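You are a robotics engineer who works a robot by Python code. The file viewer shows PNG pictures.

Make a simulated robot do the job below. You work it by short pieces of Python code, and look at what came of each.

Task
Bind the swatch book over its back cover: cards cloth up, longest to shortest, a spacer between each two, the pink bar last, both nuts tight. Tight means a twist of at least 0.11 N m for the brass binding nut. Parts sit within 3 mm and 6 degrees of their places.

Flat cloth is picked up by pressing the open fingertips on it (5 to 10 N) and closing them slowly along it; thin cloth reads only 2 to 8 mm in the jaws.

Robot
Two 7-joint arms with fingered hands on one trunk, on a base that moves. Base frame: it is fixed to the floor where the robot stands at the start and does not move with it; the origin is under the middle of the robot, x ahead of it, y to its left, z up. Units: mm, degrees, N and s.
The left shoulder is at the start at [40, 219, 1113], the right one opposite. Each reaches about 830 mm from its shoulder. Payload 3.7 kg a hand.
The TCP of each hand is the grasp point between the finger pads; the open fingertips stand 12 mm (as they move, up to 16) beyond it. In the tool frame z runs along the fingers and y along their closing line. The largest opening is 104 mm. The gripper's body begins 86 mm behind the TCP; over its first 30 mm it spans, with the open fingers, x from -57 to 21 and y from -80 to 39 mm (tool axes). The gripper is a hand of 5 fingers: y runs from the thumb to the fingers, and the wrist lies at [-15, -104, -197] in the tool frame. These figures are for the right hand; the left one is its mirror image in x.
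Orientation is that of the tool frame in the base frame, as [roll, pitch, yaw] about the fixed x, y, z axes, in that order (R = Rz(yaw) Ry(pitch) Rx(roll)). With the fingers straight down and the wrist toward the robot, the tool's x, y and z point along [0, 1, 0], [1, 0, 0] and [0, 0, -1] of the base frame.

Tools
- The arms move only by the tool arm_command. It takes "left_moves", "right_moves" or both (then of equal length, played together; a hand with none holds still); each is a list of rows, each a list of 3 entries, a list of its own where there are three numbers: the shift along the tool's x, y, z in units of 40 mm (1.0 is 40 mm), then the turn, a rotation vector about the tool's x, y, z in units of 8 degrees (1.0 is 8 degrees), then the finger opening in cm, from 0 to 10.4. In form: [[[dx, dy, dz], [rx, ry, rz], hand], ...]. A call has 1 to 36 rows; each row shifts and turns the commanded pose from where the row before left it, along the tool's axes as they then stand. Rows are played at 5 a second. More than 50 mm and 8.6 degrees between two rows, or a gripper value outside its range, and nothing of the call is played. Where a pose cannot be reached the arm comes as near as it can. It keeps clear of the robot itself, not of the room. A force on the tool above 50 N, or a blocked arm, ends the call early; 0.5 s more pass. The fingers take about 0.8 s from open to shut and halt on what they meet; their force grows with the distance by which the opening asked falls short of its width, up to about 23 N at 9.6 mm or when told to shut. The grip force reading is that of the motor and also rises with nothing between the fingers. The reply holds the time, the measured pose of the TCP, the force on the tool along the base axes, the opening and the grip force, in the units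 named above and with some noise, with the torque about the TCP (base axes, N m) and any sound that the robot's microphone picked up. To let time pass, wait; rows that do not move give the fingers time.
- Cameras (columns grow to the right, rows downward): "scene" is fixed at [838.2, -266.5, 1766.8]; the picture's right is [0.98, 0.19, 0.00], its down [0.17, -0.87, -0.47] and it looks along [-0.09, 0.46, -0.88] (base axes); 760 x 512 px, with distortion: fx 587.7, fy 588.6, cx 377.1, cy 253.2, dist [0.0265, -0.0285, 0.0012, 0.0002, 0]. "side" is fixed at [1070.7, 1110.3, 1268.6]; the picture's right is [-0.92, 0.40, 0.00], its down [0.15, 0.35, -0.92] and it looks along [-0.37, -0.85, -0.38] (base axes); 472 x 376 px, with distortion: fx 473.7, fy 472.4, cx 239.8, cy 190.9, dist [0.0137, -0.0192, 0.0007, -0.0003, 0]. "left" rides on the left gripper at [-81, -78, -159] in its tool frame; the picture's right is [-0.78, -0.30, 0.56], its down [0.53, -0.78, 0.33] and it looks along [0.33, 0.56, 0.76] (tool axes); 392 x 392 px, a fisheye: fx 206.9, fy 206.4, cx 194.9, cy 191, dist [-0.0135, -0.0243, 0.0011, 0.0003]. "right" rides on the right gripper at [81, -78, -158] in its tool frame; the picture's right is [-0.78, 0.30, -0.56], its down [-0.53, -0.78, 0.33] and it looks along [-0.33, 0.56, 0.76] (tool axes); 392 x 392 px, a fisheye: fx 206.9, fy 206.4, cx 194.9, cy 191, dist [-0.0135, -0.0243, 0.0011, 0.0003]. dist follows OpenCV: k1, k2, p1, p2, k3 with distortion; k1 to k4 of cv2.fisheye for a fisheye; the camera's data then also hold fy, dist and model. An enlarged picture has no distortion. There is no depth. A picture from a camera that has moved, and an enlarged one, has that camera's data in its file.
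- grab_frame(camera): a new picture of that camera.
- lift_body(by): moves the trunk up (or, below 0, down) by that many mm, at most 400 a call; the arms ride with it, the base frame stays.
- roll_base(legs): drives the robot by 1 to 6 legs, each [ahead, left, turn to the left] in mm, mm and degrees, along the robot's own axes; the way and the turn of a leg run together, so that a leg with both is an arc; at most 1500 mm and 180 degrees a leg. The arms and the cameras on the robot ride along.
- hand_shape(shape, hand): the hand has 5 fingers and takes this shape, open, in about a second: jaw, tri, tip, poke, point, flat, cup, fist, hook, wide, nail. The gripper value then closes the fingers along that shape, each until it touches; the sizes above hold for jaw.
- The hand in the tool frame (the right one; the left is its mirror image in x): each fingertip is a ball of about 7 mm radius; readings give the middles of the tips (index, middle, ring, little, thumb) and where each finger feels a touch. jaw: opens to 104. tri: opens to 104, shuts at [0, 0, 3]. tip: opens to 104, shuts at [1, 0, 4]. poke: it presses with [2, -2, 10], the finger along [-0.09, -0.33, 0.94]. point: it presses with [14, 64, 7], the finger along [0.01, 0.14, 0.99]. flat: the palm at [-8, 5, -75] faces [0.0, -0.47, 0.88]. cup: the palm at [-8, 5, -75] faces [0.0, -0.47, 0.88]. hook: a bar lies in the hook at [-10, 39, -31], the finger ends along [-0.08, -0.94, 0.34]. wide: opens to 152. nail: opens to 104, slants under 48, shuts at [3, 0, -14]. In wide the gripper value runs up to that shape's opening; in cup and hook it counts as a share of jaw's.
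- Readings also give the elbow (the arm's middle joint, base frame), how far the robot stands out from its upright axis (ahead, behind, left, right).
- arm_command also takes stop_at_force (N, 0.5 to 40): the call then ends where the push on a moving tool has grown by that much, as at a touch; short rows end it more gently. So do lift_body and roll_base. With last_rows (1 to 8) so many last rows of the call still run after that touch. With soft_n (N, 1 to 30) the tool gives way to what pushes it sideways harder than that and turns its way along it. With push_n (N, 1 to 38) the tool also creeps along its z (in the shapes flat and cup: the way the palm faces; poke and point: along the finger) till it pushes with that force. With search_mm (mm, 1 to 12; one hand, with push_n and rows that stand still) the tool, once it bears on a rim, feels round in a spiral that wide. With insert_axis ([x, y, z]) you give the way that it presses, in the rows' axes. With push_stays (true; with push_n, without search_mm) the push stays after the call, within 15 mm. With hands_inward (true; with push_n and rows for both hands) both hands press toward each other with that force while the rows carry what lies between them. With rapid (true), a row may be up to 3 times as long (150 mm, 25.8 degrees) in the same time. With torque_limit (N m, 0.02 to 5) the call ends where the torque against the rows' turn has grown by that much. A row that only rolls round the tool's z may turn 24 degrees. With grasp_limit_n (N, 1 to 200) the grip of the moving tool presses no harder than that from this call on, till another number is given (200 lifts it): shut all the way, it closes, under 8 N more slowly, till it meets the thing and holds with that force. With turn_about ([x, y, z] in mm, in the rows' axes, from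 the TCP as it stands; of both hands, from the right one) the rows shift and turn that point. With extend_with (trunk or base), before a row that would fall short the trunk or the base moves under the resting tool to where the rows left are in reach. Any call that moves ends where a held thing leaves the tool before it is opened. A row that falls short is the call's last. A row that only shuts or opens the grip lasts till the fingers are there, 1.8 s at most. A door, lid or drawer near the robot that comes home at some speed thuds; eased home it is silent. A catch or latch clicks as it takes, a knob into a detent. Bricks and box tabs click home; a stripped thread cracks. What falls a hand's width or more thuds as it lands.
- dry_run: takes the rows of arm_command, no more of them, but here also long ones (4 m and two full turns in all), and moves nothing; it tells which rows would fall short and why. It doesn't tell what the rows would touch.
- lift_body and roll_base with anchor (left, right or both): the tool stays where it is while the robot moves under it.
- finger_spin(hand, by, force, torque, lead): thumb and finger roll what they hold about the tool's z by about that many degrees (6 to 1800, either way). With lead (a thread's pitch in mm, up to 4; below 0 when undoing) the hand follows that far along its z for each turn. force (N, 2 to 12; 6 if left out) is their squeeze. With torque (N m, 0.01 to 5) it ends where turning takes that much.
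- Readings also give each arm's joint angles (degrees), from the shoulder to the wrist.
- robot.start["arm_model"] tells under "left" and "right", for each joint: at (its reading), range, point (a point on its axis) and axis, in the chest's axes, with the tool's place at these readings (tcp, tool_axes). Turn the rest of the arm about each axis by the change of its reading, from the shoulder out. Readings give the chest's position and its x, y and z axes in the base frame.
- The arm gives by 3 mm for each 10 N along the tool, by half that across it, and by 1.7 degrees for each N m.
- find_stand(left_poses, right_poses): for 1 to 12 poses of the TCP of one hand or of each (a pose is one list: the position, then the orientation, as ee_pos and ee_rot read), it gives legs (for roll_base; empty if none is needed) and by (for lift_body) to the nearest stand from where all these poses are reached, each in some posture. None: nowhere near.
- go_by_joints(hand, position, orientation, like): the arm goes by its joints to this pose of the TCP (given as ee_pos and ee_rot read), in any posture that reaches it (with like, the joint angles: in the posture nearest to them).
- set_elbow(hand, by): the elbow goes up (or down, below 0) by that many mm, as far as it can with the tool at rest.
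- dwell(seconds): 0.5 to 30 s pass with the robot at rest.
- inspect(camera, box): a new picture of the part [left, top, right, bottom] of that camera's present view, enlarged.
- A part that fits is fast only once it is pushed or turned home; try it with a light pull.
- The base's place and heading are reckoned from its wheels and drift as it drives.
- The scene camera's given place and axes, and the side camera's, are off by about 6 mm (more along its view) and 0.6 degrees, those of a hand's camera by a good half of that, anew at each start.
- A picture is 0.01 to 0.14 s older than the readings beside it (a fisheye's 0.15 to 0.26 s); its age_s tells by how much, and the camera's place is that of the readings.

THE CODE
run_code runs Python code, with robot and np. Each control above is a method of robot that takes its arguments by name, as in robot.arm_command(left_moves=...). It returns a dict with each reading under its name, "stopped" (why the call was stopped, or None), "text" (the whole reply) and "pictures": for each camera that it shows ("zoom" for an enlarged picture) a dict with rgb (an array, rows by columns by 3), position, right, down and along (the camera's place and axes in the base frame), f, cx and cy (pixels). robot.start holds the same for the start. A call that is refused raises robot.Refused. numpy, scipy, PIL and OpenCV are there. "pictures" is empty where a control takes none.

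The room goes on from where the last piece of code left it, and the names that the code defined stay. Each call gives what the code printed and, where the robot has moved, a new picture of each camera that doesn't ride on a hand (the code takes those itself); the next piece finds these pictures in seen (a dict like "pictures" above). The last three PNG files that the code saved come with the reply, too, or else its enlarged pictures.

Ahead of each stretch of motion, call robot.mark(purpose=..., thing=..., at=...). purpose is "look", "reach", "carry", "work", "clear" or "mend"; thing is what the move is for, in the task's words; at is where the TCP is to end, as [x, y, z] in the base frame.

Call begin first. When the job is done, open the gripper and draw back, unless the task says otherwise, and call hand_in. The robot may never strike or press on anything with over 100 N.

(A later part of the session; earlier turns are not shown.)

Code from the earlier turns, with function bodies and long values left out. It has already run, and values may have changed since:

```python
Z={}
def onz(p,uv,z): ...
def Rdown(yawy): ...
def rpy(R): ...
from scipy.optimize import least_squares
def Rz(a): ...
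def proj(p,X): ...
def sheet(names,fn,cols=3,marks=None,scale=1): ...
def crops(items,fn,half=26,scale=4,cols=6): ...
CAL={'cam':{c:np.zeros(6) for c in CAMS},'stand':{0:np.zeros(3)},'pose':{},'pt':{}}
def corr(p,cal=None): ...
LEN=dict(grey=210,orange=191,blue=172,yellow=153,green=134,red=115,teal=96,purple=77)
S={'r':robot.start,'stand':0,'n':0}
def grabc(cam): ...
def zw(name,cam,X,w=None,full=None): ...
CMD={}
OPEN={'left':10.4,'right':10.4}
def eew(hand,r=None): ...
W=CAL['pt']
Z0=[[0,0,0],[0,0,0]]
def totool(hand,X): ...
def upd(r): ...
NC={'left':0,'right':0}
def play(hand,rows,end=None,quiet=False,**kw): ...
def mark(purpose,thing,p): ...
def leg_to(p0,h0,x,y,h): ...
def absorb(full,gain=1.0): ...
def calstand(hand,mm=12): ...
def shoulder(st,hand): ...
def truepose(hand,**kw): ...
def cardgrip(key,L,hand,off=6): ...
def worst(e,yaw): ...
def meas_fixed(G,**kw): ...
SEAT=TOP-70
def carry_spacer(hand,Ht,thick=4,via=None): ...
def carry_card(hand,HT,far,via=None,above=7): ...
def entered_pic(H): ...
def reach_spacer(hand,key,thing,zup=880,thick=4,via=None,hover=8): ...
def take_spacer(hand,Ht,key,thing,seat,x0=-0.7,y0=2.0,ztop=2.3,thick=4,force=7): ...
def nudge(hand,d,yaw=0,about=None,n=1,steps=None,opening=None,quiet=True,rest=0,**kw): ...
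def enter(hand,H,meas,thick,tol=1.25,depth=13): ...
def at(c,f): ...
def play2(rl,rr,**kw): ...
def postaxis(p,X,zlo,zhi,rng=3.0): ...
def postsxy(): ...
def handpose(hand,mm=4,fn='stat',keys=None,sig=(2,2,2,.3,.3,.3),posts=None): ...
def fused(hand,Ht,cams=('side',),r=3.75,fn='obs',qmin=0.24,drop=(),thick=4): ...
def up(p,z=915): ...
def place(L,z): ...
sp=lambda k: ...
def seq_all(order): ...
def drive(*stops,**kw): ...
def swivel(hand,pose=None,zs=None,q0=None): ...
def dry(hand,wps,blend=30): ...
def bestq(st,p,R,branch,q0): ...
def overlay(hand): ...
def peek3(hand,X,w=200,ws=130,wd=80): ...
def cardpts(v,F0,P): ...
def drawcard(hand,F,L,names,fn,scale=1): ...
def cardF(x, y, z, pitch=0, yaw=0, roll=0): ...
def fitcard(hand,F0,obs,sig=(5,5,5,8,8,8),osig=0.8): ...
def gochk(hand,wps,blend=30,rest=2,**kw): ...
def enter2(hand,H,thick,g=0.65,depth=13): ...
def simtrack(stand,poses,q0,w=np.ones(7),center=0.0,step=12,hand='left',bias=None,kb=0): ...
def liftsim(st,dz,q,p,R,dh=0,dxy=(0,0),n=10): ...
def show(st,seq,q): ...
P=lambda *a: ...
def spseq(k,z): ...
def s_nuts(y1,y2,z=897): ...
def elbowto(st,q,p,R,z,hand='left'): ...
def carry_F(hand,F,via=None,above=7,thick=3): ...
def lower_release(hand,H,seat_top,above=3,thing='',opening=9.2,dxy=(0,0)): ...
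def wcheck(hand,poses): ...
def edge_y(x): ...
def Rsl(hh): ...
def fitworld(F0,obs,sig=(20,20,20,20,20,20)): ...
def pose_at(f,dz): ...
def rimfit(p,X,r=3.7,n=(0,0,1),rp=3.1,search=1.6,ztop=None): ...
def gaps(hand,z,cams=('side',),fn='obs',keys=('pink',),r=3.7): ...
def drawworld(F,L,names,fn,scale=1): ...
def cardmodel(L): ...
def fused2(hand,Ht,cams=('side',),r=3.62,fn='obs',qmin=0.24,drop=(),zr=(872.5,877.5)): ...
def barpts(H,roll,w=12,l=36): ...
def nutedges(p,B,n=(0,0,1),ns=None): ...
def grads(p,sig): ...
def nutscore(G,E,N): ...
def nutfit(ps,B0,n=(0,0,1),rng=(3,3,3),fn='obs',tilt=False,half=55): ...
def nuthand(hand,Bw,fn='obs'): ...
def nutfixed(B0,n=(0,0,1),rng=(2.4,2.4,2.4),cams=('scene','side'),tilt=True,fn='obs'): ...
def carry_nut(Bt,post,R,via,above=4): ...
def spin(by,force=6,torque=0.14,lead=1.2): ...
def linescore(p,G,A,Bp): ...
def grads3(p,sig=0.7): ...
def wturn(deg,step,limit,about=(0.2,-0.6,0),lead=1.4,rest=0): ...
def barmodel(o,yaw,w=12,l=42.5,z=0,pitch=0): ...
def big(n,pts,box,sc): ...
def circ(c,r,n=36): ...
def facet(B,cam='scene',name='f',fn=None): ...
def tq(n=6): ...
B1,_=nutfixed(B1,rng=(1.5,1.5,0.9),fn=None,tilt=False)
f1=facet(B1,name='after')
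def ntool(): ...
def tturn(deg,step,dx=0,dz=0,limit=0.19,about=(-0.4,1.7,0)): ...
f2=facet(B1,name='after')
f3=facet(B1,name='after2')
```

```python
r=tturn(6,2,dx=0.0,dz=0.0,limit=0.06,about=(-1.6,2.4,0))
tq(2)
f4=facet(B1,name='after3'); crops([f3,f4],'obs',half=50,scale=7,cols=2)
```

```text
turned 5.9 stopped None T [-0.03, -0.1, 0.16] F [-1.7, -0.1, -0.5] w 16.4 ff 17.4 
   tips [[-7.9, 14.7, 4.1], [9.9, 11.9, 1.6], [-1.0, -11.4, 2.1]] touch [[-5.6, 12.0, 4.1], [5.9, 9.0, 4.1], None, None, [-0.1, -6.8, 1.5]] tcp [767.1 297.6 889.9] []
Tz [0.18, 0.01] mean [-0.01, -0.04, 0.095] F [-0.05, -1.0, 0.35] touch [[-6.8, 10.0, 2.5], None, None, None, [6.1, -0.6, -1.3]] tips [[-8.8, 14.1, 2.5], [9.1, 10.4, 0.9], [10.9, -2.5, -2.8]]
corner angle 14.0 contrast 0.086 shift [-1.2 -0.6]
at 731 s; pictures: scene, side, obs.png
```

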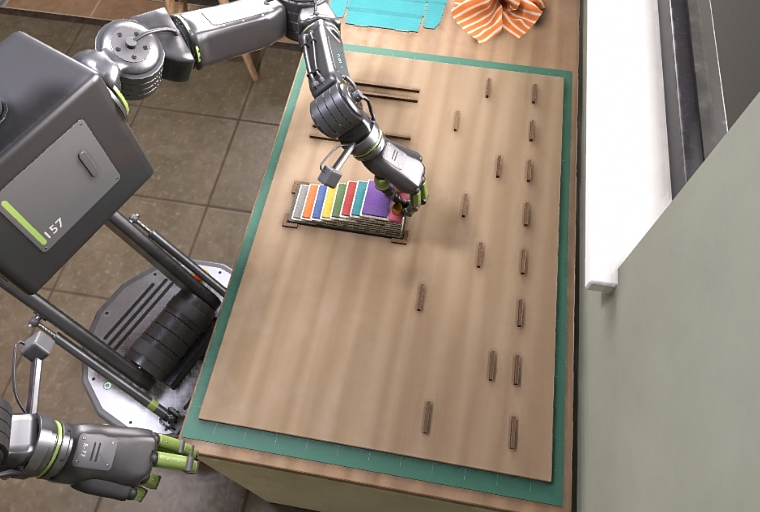

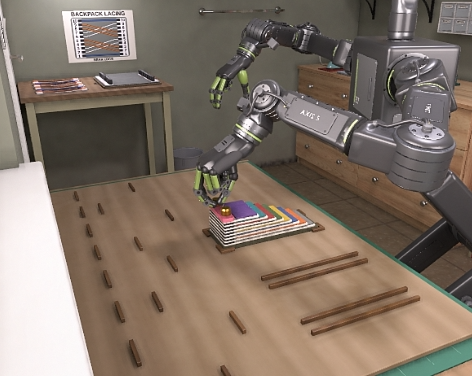

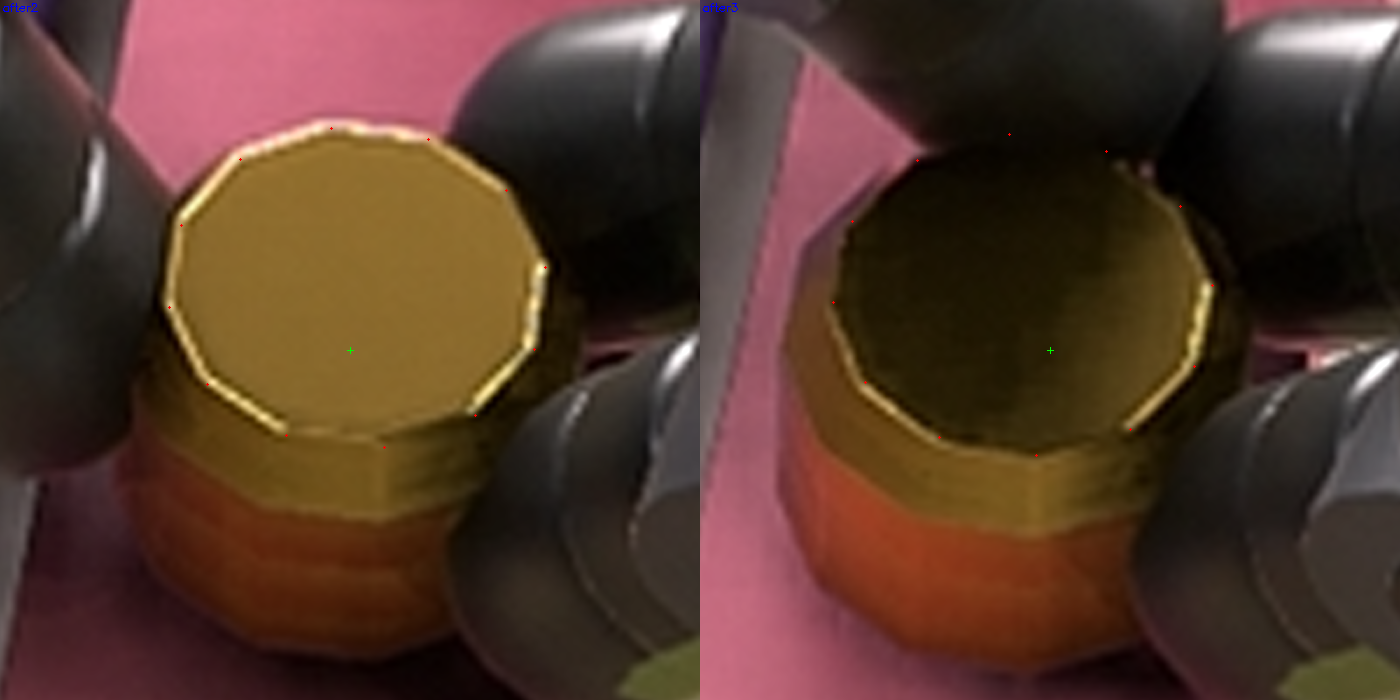

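```python
g,Rg=eew('left'); end=P(640,450,990)
mark('clear','swatch book',end)
OPEN['left']=0.9
gochk('left',[(g+[0.5,1.5,6],Rg,1.4,3),(g+[0,2,36],Rg,4.5,12),(end,Rdown(-25),8.5,32)],blend=16,rest=2)
B2,_=nutfixed(P(768.3,342.6,880.6),rng=(2.7,2.7,1.2),fn=None); B1,_=nutfixed(B1+[-1,-0.5,0],rng=(2.7,2.7,1.2),fn=None)
print('book heading',np.degrees(np.arctan2(*(B2-B1)[[1,0]]))-90)
f5=facet(B2,name='nut2'); f6=facet(B1,name='nut1'); crops([f5,f6],'obs',half=50,scale=6,cols=2)
zw('v0','scene',P(680,315,850),w=150); zw('v1','side',P(690,318,850),w=140); sheet(['v0'],'t1',scale=2); sheet(['v1'],'t',scale=3)
```

```text
wrist dist 288..345 ik err 0.0 margin 12 elbow z min 1040 q end [ 71. 119. -56. 131.  99. -60.  14.]
t=735.0 stopped=None pos=[637.9, 440.1, 989.0] rot=[-179.9, 0.3, 64.6] F=[0.8, 0.4, 1.1] T=[-0.03, -0.06, 0.03] w=85.3 ff=0.0
    left_mean force: [0.03, 0.07, -0.04]
    left_fingertips: [[-9.5, 49.2, 4.2], [9.3, 48.5, 4.3], [25.7, -6.9, -54.9], [36.5, -7.7, -61.4], [0.0, -49.8, 2.9]]
    left_joint angles: [71.6, 118.6, -56.7, 131.7, 99.4, -60.7, 14.6]
    left_elbow: [312.3, 663.1, 1144.2]
    left joints allow a turn about the tool's z of: [110.0, -70.0]
    world [637.  448.7 988.8] miss [-3.1 -1.2 -1.2] [-0.25, 0.24, -0.03]
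nut bottom [767.89, 341.23, 880.48] tilt [0.8, -1.3] score 1.08
nut bottom [768.22, 293.15, 880.52] tilt [0.9, -1.1] score 1.07
book heading 0.39310852122153506
corner angle 8.0 contrast 0.070 shift [-0.3 -0.3]
corner angle 14.0 contrast 0.077 shift [-0.2 -0.2]
at 735 s; pictures: scene, side, obs.png, t1.png, t.png
```

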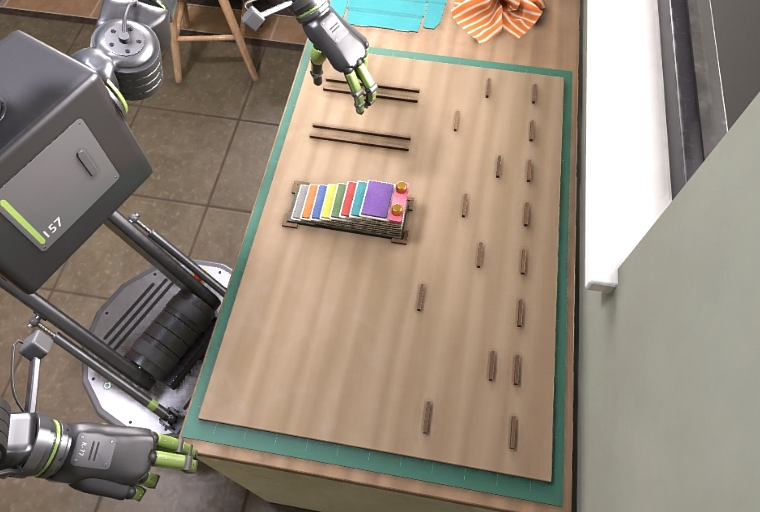

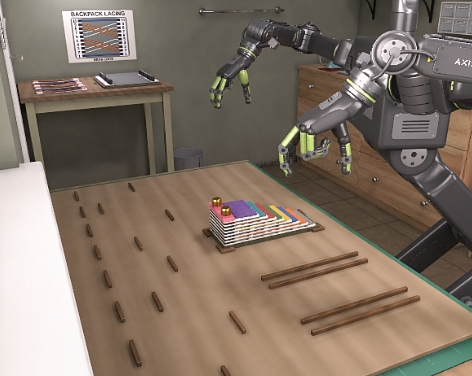

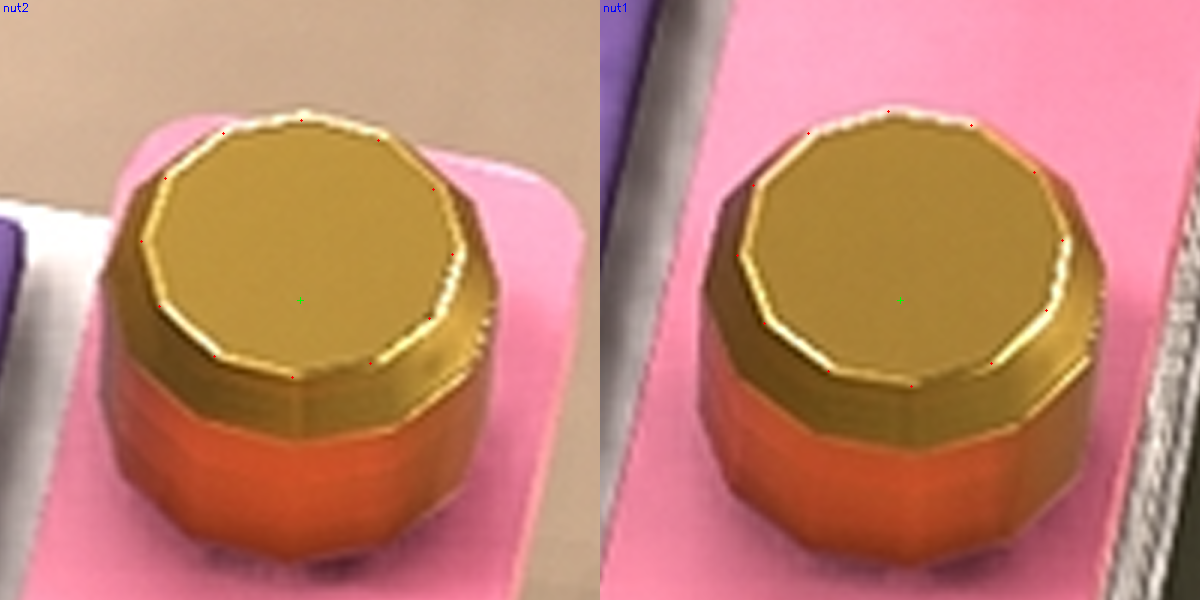

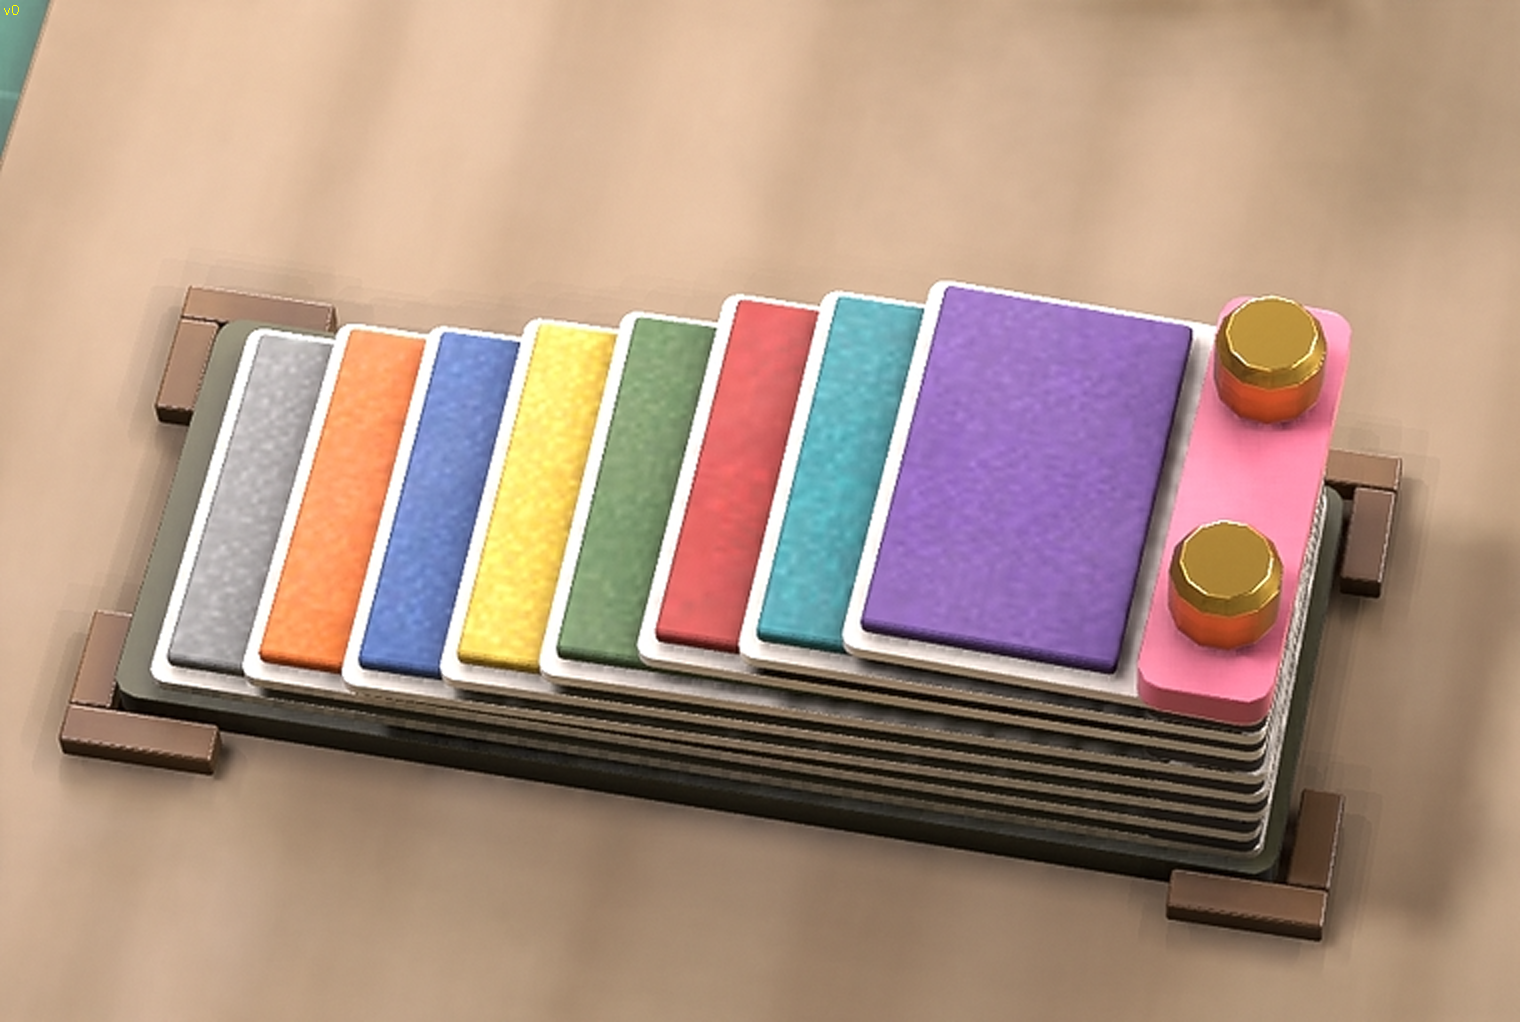

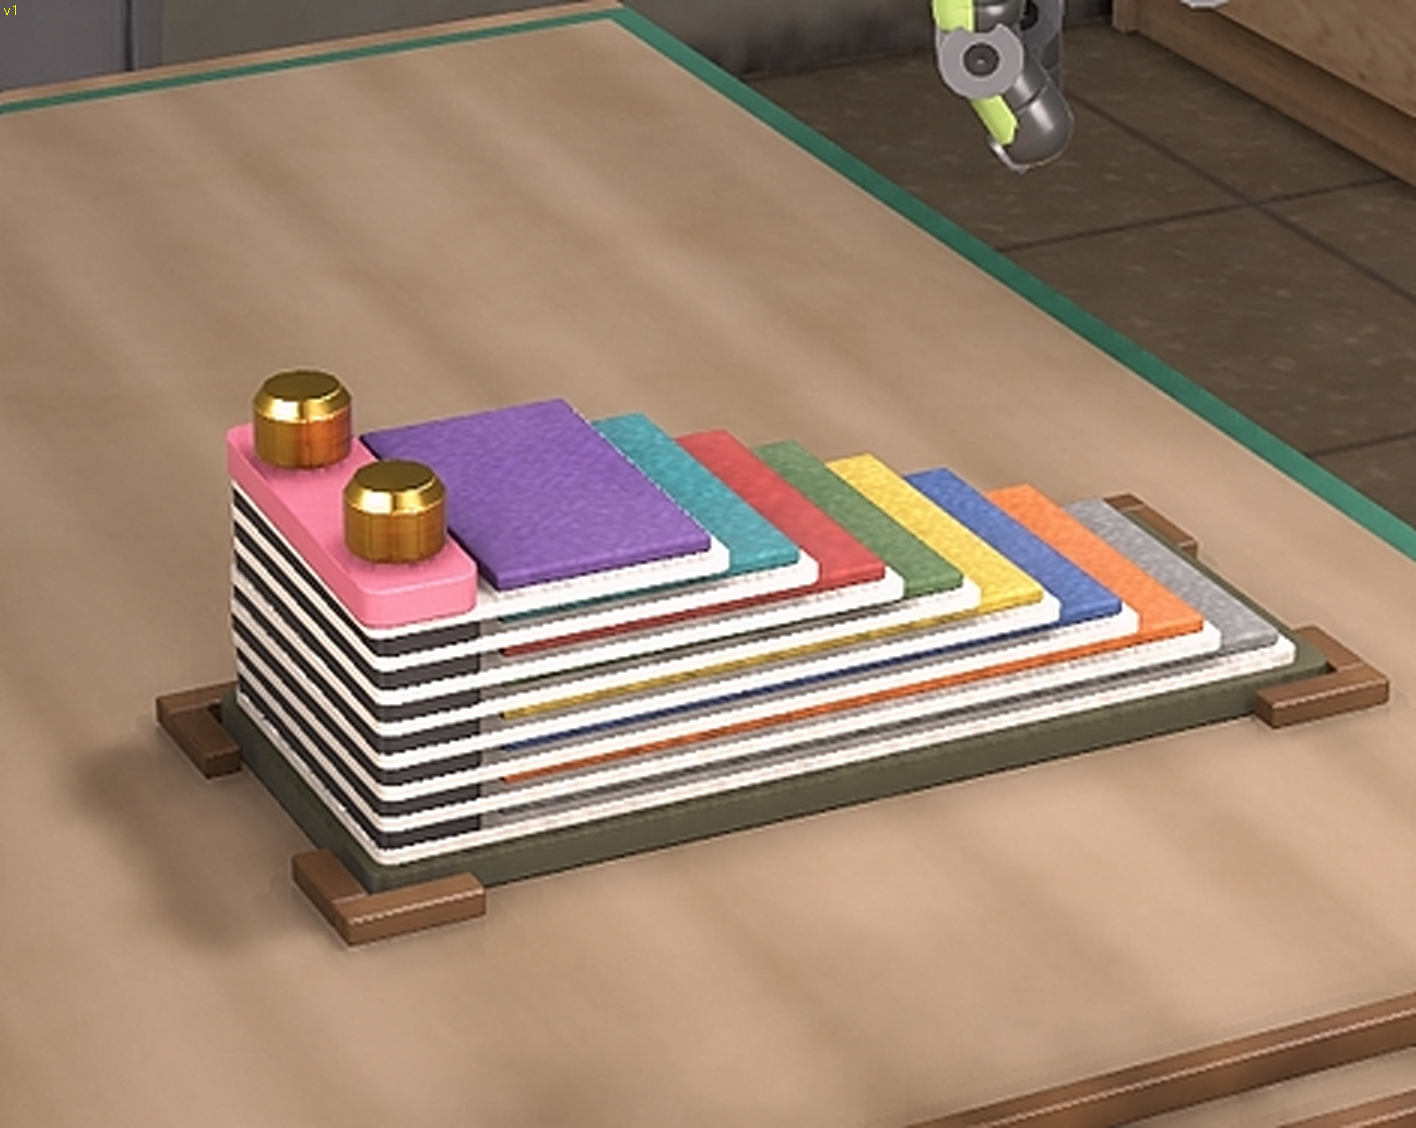

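```python
import types
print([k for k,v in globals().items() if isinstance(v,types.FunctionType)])
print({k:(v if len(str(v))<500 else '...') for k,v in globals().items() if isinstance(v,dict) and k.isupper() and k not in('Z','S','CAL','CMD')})
print(W.keys())
```

```text
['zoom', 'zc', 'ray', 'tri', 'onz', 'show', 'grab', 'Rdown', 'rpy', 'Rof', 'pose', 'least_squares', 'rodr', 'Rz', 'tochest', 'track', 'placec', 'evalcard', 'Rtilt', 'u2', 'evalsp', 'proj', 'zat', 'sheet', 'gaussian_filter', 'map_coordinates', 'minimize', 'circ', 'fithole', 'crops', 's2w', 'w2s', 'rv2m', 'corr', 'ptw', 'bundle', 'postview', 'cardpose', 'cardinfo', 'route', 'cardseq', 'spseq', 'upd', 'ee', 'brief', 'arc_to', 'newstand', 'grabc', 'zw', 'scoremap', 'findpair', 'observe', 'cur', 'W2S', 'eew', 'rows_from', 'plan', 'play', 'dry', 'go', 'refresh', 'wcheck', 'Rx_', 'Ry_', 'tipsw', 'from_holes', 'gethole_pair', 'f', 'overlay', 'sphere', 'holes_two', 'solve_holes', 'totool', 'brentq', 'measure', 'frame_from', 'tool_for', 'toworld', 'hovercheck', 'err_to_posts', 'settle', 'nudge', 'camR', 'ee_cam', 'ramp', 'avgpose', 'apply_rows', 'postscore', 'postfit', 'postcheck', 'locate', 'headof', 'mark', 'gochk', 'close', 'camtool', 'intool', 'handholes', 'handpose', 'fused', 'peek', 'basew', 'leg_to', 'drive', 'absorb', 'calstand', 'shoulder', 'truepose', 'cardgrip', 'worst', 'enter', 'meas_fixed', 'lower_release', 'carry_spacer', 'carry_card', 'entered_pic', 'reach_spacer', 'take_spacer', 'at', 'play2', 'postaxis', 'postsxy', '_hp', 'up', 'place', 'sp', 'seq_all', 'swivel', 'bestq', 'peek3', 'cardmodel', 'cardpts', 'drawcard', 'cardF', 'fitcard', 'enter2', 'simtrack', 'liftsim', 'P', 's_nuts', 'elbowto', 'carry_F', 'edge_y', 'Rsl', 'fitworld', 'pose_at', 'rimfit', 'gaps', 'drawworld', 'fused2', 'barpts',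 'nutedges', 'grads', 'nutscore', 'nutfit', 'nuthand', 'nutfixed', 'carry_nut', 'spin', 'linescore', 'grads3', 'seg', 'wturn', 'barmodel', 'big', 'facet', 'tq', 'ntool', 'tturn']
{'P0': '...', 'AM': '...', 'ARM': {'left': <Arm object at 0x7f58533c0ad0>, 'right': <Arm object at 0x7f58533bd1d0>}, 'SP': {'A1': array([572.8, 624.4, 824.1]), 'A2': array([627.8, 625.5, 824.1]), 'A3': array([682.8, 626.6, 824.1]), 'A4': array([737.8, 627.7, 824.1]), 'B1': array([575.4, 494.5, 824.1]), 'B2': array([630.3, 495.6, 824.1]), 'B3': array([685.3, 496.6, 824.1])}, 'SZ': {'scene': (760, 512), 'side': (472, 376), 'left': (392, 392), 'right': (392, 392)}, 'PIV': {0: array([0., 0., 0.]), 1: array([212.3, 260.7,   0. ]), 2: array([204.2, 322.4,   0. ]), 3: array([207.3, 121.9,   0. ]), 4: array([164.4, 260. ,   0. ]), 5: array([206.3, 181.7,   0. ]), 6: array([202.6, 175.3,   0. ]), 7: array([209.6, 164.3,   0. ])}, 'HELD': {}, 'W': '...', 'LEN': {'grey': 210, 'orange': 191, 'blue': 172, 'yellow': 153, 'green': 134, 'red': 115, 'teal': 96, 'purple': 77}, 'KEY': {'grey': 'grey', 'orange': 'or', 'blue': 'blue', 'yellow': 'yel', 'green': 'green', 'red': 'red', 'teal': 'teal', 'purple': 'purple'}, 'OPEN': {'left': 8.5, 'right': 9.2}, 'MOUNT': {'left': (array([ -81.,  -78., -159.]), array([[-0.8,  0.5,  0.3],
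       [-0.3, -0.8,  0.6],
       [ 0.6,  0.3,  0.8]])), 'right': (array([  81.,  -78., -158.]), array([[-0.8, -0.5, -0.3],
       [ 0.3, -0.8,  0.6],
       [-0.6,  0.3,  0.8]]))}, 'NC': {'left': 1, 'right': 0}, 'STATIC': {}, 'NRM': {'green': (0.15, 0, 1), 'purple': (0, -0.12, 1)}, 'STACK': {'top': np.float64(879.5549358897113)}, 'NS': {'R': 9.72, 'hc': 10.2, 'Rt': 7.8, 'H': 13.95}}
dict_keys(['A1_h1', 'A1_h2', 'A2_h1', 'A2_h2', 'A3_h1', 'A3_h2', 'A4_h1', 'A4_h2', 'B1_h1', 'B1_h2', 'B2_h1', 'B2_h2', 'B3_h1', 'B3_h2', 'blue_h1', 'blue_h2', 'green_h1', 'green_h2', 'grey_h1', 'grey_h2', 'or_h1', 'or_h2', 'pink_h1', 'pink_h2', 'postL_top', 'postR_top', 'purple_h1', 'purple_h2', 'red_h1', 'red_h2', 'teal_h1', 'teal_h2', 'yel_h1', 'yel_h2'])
at 735 s; pictures: none, as the robot has not moved
```

```python
sc_={'grey':[(257,336),(168,660)],'orange':[(351,331),(260,655)],'blue':[(442,333),(360,663)],'yellow':[(538,325),(459,657)],'green':[(635,317),(558,653)],'red':[(737,301),(656,635)],'teal':[(838,296),(758,636)],'purple':[(946,287),(862,625)]}
sd_={'grey':[(1278,636),(1108,497)],'orange':[(1204,621),(1030,484)],'blue':[(1122,602),(945,467)],'yellow':[(1043,590),(870,453)],'green':[(963,577),(795,439)],'red':[(885,567),(723,429)],'teal':[(800,551),(640,413)],'purple':[(710,538),(562,398)]}
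pa,pb=corr(Z['v0']),corr(Z['v1'])
def tri2(u,v):
    u=(np.array(u)+.5)/2-.5; v=(np.array(v)+.5)/3-.5
    s=least_squares(lambda X:np.r_[proj(pa,X)-u,proj(pb,X)-v],P(680,317,850)); return s.x,np.abs(s.fun).max()
O=(B1+B2)/2; O[2]=0
# cover heading from its long -y top edge in the scene picture
e0=onz(pa,(np.array([135,698])+.5)/2-.5,SEAT); e1=onz(pa,(np.array([1255,872])+.5)/2-.5,SEAT); hc=np.degrees(np.arctan2(*(e1-e0)[[1,0]])); print('cover edge heading',hc,e0,e1)
Rc=Rz(hc)
for i,k in enumerate(sc_):
    a,ea=tri2(sc_[k][0],sd_[k][0]); b,eb=tri2(sc_[k][1],sd_[k][1]); a=(a-O)@Rc; b=(b-O)@Rc; m=(a+b)/2; L=LEN[k]
    print(k,'tip dx %.1f dy %.1f dz %.1f'%(m[0]+L-14,m[1],m[2]-(SEAT+7.5*i+2.5+3)),'width %.1f'%np.linalg.norm(a-b),'yaw by tip %.1f'%np.degrees(-m[1]/(L-14)),'res %.1f %.1f'%(ea,eb))
```

```text
cover edge heading 0.7204703865349946 [568.5 272.4 819.6] [779.  275.  819.6]
grey tip dx 1.0 dy -0.0 dz 0.8 width 73.2 yaw by tip 0.0 res 1.0 2.5
orange tip dx 0.9 dy -0.3 dz 0.4 width 73.4 yaw by tip 0.1 res 0.1 0.8
blue tip dx 1.4 dy -2.7 dz 0.1 width 73.7 yaw by tip 1.0 res 0.1 0.8
yellow tip dx 1.4 dy -2.4 dz -0.4 width 73.7 yaw by tip 1.0 res 0.4 0.9
green tip dx 1.2 dy -2.2 dz -1.1 width 74.0 yaw by tip 1.1 res 0.6 1.3
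red tip dx 0.8 dy 0.1 dz -1.6 width 73.5 yaw by tip -0.1 res 0.6 0.4
teal tip dx 0.9 dy -0.7 dz -2.1 width 74.2 yaw by tip 0.5 res 0.3 0.4
purple tip dx 1.3 dy 0.1 dz -2.4 width 73.6 yaw by tip -0.1 res 0.4 0.6
at 735 s; pictures: none, as the robot has not moved
```

Request:
hand_in()

```text
Handed in.
```

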